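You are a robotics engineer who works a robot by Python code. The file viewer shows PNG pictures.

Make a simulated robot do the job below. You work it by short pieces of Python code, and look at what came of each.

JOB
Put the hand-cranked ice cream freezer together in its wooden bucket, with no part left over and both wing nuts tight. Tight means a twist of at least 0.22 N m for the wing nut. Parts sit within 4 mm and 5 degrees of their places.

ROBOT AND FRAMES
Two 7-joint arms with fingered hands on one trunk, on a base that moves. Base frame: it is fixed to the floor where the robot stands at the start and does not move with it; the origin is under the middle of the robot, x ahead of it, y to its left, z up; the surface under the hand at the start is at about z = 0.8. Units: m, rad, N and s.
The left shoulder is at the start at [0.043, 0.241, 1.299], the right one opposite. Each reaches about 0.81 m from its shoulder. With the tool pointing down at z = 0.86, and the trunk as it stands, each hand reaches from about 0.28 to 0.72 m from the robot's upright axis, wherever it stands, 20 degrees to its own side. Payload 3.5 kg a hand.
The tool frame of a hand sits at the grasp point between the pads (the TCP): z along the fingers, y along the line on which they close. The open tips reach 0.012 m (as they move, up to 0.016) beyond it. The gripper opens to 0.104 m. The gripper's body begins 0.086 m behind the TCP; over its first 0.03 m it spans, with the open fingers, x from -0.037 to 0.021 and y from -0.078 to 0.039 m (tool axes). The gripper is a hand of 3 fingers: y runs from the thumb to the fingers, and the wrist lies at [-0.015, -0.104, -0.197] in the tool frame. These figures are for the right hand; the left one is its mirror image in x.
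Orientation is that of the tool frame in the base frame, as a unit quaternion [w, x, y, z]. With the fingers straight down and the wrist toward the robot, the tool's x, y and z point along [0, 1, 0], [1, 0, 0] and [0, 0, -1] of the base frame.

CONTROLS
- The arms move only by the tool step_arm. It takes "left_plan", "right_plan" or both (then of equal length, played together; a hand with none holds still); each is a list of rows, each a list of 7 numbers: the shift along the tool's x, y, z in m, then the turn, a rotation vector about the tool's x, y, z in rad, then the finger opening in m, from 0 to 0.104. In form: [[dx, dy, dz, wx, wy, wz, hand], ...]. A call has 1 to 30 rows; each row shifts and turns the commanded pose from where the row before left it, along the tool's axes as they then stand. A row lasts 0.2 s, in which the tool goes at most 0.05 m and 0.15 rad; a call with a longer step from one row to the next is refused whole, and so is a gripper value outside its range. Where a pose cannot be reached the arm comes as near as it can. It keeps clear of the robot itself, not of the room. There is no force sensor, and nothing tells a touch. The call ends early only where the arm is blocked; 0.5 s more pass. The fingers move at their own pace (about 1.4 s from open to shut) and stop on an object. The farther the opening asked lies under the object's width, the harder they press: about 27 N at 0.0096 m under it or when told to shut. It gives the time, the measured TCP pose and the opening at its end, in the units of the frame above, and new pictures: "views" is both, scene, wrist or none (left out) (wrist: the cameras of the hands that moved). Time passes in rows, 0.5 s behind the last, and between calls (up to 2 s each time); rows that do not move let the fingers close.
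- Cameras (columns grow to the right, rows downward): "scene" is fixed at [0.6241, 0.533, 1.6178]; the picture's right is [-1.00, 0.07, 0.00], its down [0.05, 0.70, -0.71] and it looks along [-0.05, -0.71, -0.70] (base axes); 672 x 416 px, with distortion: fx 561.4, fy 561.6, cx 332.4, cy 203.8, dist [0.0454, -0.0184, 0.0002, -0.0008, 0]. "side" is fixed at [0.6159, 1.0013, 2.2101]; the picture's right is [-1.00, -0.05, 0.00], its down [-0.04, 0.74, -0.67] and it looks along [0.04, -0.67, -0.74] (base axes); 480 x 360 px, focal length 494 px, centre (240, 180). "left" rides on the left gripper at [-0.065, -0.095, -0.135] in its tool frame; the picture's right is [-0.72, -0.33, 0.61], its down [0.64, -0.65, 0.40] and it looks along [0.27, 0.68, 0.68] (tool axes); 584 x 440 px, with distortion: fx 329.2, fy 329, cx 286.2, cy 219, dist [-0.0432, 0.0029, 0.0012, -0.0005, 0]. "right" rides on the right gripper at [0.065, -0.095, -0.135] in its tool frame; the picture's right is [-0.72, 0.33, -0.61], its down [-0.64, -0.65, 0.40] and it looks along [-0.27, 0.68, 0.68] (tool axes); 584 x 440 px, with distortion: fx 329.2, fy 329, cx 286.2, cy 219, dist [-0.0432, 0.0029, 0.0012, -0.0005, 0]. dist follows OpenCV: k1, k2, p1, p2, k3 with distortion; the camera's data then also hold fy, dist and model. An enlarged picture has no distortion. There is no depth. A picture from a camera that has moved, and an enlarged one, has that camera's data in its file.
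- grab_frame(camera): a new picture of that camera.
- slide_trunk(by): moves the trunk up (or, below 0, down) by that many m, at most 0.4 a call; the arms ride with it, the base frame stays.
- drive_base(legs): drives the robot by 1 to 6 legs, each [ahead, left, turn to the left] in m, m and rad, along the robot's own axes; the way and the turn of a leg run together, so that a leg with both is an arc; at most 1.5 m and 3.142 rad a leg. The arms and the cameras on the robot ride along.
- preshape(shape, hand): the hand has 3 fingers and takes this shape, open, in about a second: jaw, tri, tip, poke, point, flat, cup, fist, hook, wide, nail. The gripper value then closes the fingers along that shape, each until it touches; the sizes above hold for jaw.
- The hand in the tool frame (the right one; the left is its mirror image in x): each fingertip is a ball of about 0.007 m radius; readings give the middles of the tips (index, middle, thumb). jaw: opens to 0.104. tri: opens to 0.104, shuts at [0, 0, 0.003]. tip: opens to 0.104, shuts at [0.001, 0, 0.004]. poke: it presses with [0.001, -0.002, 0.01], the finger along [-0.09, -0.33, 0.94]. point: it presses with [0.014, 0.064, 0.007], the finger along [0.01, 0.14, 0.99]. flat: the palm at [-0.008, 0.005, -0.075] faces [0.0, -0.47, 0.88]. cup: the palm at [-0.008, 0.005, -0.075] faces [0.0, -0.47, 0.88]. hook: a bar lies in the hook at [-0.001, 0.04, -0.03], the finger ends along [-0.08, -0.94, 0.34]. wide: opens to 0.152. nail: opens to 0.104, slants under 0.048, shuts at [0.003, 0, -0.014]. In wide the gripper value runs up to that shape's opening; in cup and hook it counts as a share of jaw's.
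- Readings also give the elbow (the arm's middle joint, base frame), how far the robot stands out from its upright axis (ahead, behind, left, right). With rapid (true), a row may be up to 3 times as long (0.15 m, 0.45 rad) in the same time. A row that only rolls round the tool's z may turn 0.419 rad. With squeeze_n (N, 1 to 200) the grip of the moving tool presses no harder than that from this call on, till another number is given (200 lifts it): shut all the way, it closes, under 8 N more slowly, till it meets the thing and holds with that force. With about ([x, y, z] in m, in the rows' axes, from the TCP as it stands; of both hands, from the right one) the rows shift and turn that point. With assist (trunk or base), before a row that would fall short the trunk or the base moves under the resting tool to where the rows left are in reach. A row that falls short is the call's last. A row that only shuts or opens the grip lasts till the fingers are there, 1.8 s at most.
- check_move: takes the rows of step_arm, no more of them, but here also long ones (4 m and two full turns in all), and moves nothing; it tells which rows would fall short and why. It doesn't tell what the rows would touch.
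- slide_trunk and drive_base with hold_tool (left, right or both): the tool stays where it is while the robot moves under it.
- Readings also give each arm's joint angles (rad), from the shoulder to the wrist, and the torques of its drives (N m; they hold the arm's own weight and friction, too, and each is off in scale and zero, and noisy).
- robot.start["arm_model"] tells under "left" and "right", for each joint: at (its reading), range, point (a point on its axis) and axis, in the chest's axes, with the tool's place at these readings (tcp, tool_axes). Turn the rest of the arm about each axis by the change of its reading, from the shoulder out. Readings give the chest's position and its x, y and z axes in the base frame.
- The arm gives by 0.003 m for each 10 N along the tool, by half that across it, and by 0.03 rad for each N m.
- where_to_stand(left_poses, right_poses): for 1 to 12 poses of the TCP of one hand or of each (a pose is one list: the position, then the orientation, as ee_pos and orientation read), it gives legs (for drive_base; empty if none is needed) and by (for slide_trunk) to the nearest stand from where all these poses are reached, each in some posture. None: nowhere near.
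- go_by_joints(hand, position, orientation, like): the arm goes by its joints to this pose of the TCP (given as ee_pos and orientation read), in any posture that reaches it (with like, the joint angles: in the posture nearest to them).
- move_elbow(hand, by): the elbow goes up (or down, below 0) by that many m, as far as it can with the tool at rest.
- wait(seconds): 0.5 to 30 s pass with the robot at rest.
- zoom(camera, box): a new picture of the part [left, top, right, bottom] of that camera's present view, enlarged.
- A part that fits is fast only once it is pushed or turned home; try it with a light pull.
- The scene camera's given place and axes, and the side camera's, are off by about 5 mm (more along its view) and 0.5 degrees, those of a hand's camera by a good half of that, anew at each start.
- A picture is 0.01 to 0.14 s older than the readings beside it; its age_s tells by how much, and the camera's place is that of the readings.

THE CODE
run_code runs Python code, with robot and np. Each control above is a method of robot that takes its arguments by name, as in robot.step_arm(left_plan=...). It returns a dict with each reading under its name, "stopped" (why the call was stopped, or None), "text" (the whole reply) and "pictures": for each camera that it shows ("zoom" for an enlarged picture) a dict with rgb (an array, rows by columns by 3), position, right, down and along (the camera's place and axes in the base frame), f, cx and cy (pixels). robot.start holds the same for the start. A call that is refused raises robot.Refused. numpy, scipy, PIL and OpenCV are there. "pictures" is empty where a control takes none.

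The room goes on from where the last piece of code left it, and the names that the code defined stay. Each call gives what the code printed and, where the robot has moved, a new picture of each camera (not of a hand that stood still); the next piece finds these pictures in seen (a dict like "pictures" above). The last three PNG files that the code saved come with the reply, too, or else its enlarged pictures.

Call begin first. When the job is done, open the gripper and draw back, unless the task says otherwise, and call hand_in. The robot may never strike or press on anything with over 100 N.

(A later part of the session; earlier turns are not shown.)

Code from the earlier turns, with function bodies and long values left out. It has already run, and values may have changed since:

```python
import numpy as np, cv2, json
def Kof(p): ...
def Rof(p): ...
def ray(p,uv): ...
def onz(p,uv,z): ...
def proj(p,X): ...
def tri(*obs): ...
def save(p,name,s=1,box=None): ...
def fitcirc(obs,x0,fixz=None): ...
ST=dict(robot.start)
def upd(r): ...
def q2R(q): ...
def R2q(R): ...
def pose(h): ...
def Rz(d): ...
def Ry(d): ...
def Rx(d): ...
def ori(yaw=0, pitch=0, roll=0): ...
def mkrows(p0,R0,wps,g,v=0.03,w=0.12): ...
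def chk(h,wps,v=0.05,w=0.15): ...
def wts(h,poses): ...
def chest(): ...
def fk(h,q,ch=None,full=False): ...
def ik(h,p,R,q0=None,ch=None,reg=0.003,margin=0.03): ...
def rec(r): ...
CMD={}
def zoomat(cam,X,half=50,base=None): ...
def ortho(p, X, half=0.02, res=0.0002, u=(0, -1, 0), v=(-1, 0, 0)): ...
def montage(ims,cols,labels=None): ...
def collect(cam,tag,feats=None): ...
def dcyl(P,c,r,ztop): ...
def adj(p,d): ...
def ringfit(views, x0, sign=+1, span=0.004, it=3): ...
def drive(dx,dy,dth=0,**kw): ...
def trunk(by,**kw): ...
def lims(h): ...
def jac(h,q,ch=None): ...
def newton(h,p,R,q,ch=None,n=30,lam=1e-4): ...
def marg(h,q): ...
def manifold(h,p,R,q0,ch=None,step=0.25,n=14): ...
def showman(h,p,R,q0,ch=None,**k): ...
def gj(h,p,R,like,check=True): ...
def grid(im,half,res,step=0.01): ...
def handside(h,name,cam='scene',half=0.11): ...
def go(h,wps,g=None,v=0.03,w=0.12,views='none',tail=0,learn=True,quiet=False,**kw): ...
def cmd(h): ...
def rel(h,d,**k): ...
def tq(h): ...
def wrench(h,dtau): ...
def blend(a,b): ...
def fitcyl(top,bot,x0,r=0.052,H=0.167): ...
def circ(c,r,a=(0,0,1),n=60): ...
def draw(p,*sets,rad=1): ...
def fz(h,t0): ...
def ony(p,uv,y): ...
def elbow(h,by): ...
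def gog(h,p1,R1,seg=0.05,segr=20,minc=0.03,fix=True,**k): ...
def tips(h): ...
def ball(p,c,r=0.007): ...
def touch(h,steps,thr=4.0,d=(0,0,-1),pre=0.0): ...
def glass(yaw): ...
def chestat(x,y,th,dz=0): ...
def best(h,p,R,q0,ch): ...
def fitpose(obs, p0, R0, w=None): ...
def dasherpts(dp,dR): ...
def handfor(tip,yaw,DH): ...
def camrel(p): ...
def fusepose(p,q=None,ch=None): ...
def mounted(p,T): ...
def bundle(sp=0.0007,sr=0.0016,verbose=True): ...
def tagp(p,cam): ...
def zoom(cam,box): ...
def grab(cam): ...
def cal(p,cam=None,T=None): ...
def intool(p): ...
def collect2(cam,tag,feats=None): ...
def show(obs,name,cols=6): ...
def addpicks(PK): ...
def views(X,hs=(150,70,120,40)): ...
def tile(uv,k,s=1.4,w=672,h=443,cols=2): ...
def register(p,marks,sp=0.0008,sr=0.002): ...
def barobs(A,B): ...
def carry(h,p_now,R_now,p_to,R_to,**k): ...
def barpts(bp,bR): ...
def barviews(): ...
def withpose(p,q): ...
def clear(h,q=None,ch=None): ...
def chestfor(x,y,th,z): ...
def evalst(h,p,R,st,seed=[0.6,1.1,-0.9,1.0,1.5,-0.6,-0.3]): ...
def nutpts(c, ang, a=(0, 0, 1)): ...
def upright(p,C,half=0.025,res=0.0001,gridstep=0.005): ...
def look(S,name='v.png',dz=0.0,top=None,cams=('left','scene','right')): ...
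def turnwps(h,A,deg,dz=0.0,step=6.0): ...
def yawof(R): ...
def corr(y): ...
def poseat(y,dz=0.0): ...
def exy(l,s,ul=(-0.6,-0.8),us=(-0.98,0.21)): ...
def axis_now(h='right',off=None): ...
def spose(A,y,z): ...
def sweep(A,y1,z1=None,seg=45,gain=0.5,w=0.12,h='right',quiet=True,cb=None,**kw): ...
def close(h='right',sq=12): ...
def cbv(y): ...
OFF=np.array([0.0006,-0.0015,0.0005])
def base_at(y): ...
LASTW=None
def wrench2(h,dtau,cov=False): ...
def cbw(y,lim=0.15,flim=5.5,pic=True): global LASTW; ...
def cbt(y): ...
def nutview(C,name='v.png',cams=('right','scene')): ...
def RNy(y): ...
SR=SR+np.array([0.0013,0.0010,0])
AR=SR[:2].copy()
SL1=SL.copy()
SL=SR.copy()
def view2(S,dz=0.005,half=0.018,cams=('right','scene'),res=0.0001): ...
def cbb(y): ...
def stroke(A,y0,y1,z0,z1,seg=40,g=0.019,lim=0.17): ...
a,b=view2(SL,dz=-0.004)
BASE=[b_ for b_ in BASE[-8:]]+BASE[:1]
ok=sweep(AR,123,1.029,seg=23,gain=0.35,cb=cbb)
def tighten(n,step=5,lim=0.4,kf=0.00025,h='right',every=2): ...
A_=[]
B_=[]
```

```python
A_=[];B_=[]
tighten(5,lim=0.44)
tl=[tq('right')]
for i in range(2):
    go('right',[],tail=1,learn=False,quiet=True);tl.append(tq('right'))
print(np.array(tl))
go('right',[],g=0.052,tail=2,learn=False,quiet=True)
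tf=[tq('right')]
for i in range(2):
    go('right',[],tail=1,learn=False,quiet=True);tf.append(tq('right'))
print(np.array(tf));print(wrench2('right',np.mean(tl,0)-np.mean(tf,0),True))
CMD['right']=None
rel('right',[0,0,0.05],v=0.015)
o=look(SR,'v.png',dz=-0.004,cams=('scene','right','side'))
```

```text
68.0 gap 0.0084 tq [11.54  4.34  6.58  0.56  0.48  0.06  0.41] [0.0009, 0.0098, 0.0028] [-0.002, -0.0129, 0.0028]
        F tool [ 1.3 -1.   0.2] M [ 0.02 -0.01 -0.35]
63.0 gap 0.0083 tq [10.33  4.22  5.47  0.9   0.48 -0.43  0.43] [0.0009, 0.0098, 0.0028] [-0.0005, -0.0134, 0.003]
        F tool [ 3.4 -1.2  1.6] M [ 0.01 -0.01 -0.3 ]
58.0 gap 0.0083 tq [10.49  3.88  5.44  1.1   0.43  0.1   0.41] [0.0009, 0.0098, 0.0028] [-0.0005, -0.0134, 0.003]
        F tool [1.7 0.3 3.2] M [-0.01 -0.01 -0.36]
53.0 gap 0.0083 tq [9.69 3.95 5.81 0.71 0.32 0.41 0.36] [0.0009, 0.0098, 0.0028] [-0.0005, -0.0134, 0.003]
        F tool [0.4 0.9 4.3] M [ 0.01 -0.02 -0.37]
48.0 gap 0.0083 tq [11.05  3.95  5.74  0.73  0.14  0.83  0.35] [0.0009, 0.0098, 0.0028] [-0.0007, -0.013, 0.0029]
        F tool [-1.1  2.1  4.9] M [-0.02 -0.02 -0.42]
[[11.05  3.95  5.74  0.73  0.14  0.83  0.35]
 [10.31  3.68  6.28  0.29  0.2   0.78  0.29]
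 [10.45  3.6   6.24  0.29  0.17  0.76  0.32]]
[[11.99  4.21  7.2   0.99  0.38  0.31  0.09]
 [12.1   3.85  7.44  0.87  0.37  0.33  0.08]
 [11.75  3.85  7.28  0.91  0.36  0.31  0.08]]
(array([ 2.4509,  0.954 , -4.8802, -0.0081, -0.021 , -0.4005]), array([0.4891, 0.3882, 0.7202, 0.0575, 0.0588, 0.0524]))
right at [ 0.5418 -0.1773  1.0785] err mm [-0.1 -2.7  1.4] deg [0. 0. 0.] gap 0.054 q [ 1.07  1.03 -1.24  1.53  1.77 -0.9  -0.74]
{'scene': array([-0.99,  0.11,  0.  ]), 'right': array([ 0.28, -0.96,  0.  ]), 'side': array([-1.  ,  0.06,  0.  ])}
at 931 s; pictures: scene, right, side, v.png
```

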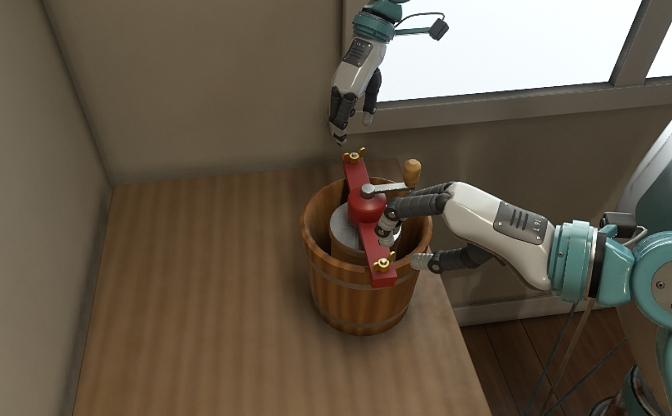

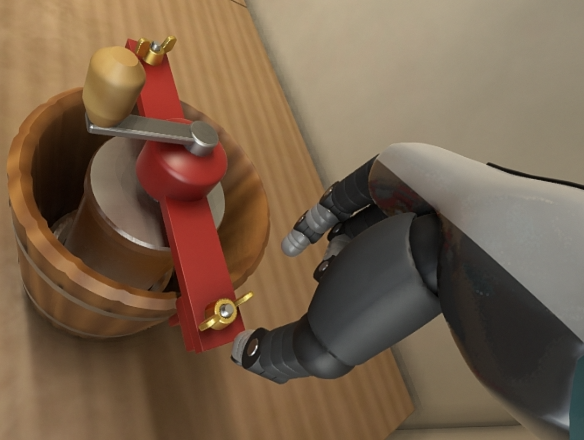

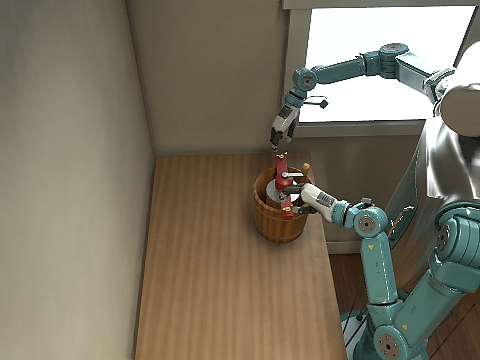

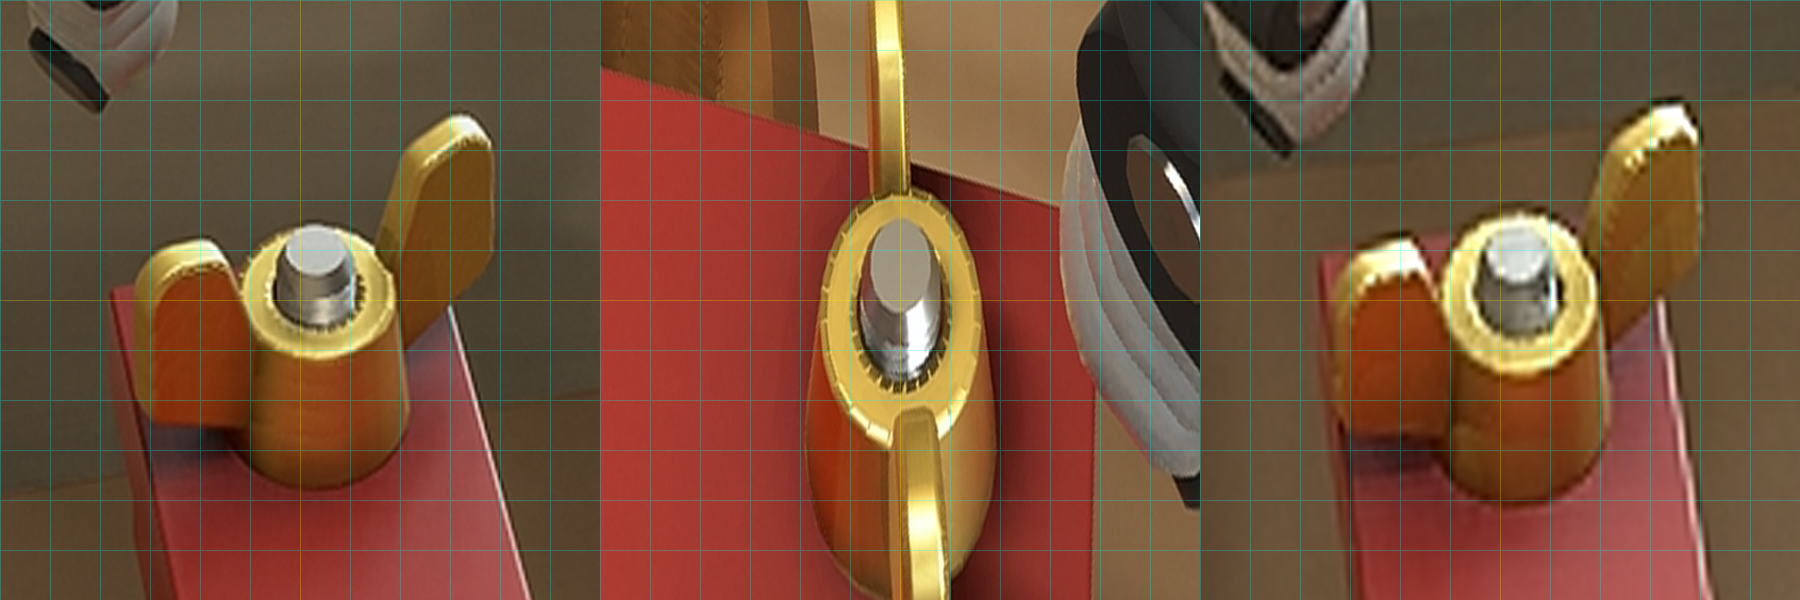

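```python
gog('right',[0.54,-0.17,1.20],ori(5,5),v=0.03,seg=0.04)
go('right',[],g=0.1,tail=1,learn=False,quiet=True,squeeze_n=200);go('left',[],g=0.1,tail=1,learn=False,quiet=True)
ZR=cal(grab('right'))
x0,y0,t0=ST['robot x, y, heading']
for st in [(0.05,0.2,-11),(-0.05,0.22,-11),(-0.08,0.22,0)]:
    ch=chestat(*st)
    for h in('right','left'):
        P,RR,pts,ax=fk(h,ST[h+'_joint angles'],ch,True);print(st,h,P.round(2),'elb',pts[3].round(2),clear(h,None,ch))
a=zoom('left',[0,0,584,440])
```

```text
right at [ 0.5386 -0.1705  1.1993] err mm [-1.4 -0.5 -0.7] deg [ 0.36 -0.26  0.04] gap 0.054 q [ 1.24  1.2  -1.21  2.06  1.06 -1.04  0.65]
{'bucket': (0.171, 'hand'), 'wallR': (0.062, 'elbow'), 'wallB': (0.454, 'hand'), 'table': (0.451, 'hand')} elbow [0.18, -0.34, 1.3641]
(0.05, 0.2, -11) right [ 0.47 -0.16  1.2 ] elb [ 0.11 -0.33  1.36] {'bucket': (0.165, 'hand'), 'wallR': (0.078, 'elbow'), 'wallB': (0.525, 'hand'), 'table': (0.451, 'hand')}
(0.05, 0.2, -11) left [0.45 0.19 1.2 ] elb [0.2  0.51 1.12] {'bucket': (0.288, 'hand'), 'wallR': (0.644, 'hand'), 'wallB': (0.547, 'hand'), 'table': (0.419, 'hand')}
(-0.05, 0.22, -11) right [ 0.37 -0.14  1.2 ] elb [ 0.01 -0.31  1.36] {'bucket': (0.19, 'hand'), 'wallR': (0.106, 'elbow'), 'wallB': (0.623, 'hand'), 'table': (0.451, 'hand')}
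(-0.05, 0.22, -11) left [0.35 0.21 1.2 ] elb [0.1  0.53 1.12] {'bucket': (0.34, 'hand'), 'wallR': (0.672, 'hand'), 'wallB': (0.645, 'hand'), 'table': (0.922, 'elbow')}
(-0.08, 0.22, 0) right [ 0.4  -0.05  1.2 ] elb [ 0.08 -0.29  1.36] {'bucket': (0.165, 'hand'), 'wallR': (0.121, 'elbow'), 'wallB': (0.584, 'hand'), 'table': (0.451, 'hand')}
(-0.08, 0.22, 0) left [0.32 0.29 1.2 ] elb [0.01 0.55 1.12] {'bucket': (0.408, 'hand'), 'wallR': (0.724, 'cam'), 'wallB': (0.681, 'hand'), 'table': (0.922, 'elbow')}
at 941 s; pictures: scene, right, left, side, 1819_zoom.png
```

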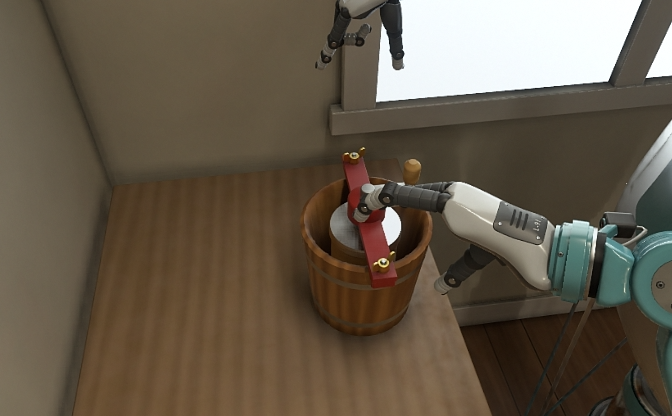

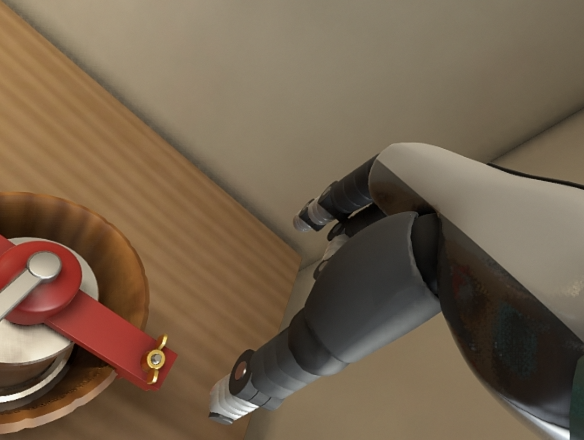

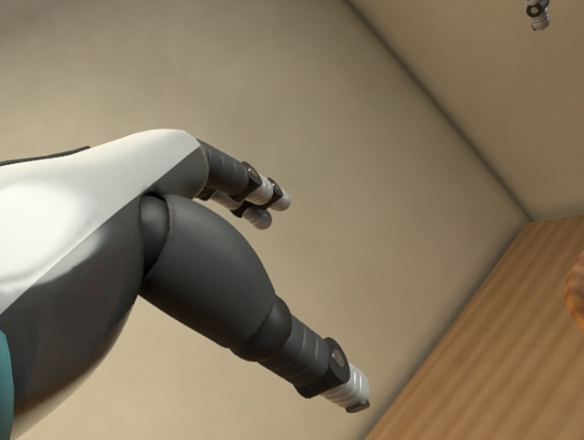

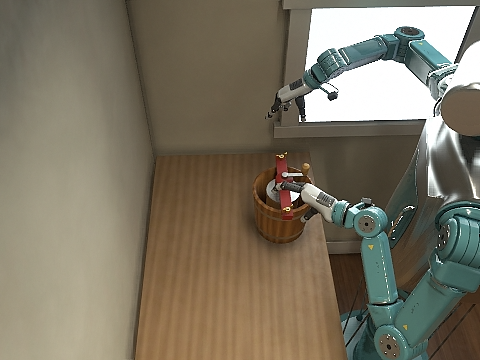

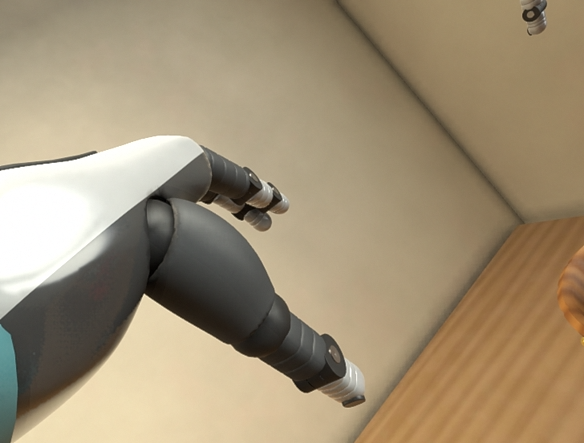

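```python
x,y,t=ST['robot x, y, heading'];r=drive(-0.05-x,0.23-y);print(r['stopped'])
robot.wait(seconds=3)
a=zoom('scene',[270,135,470,345])
ims=[]
for S in (SL1,SR):
    C=np.array(S)+[0,0,-0.004];p=cal(zoomat('scene',C,30));ims.append(upright(p,C,0.03,0.0001)[0])
b=zoom('right',[0,120,300,440])
save(montage(ims+[a['rgb'],b['rgb']],2),'v.png')
```

```text
base [-0.0528, 0.2314, -0.186] R [0.3673, -0.1292, 1.1995] L [0.3551, 0.2194, 1.2037] {'bucket': (0.189, 'hand'), 'wallR': (0.116, 'elbow'), 'wallB': (0.621, 'hand'), 'table': (0.453, 'hand')}
None
at 946 s; pictures: scene, right, left, side, v.png
```

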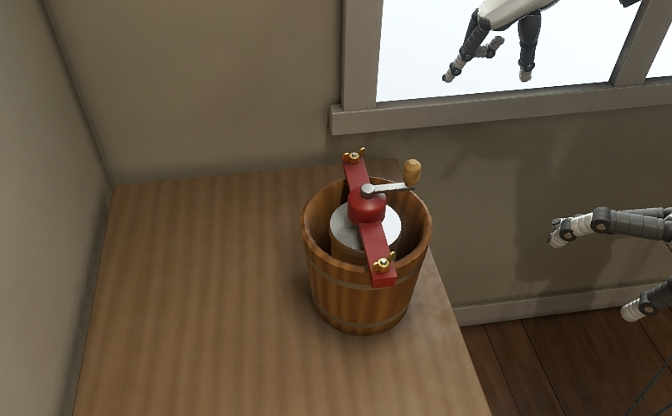

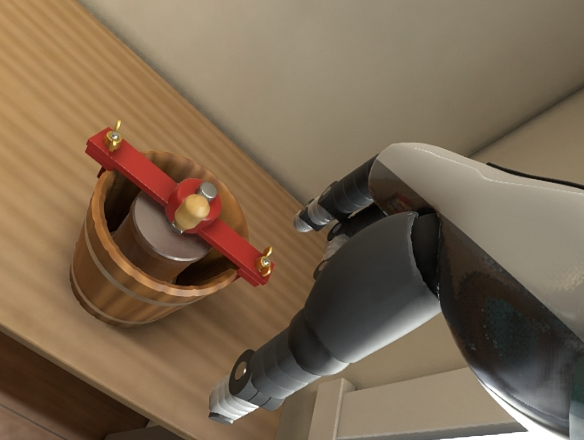

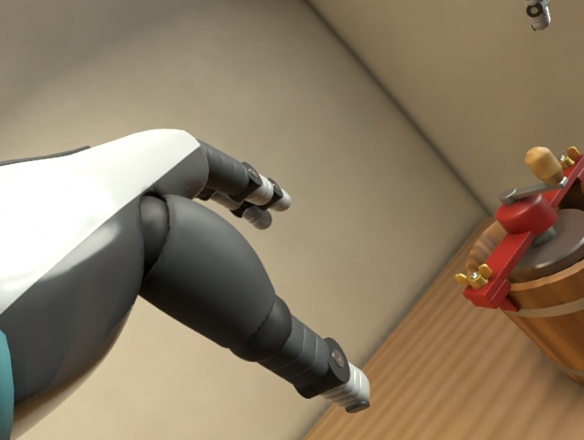

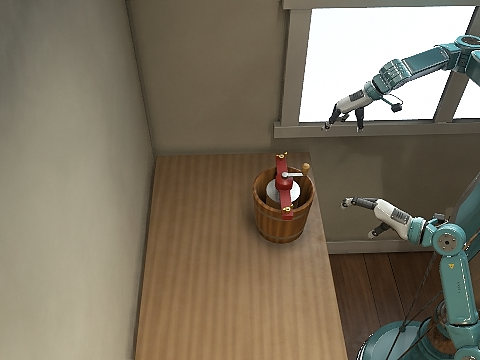

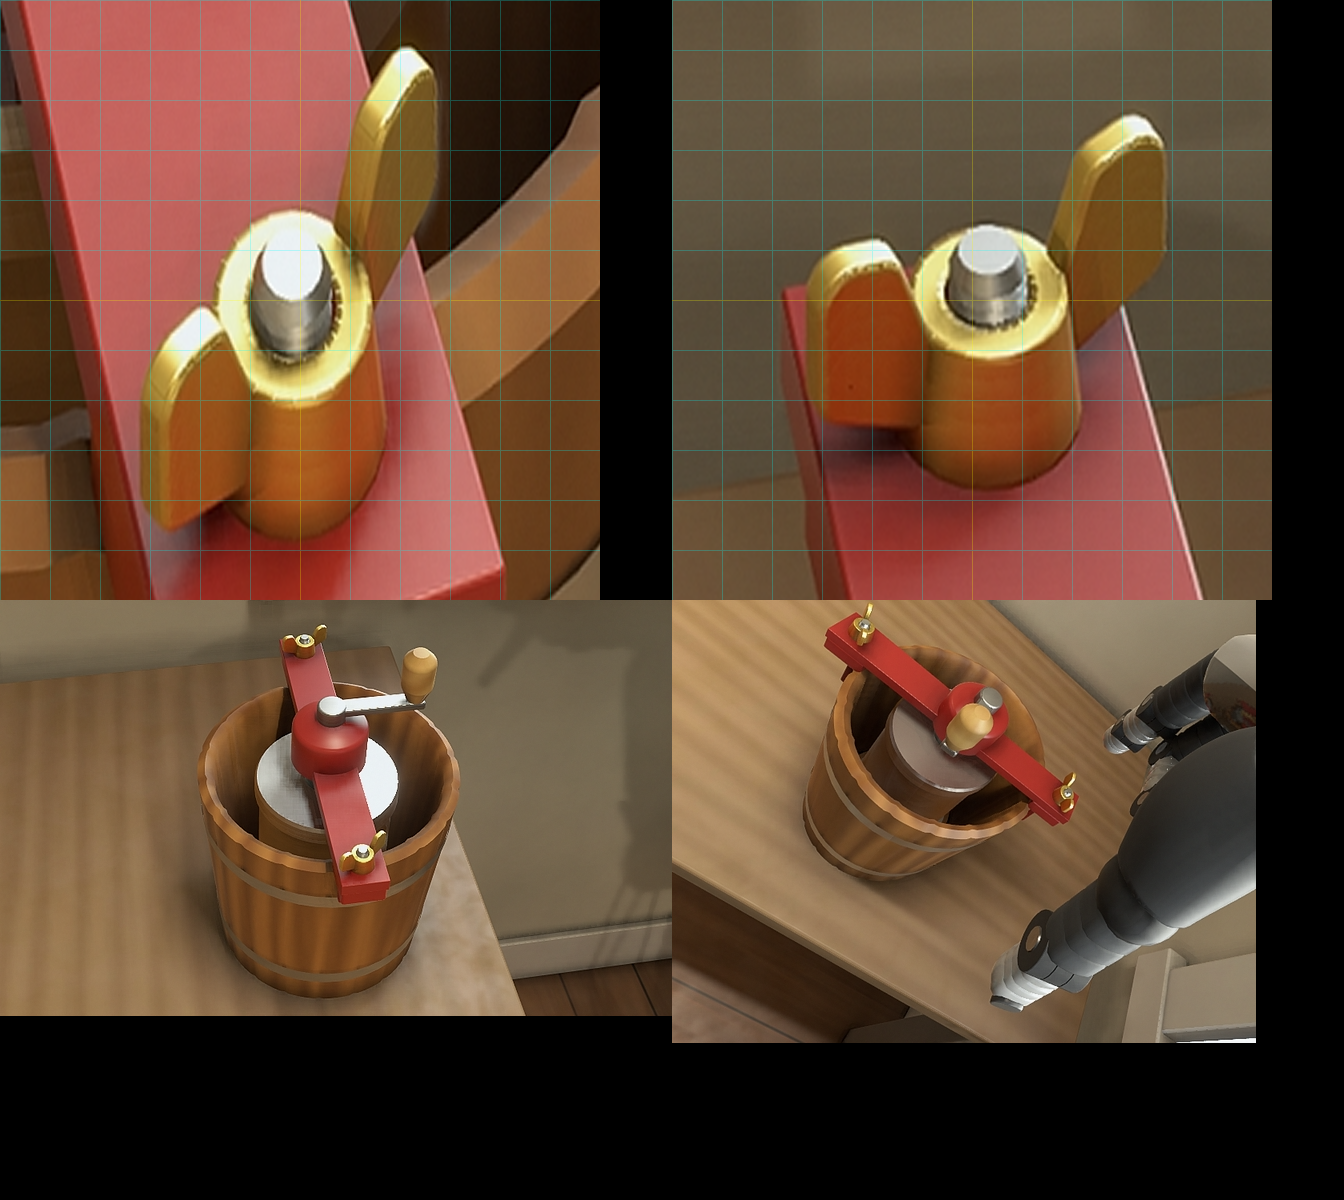

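Request:
hand_in()

```text
Handed in.
```

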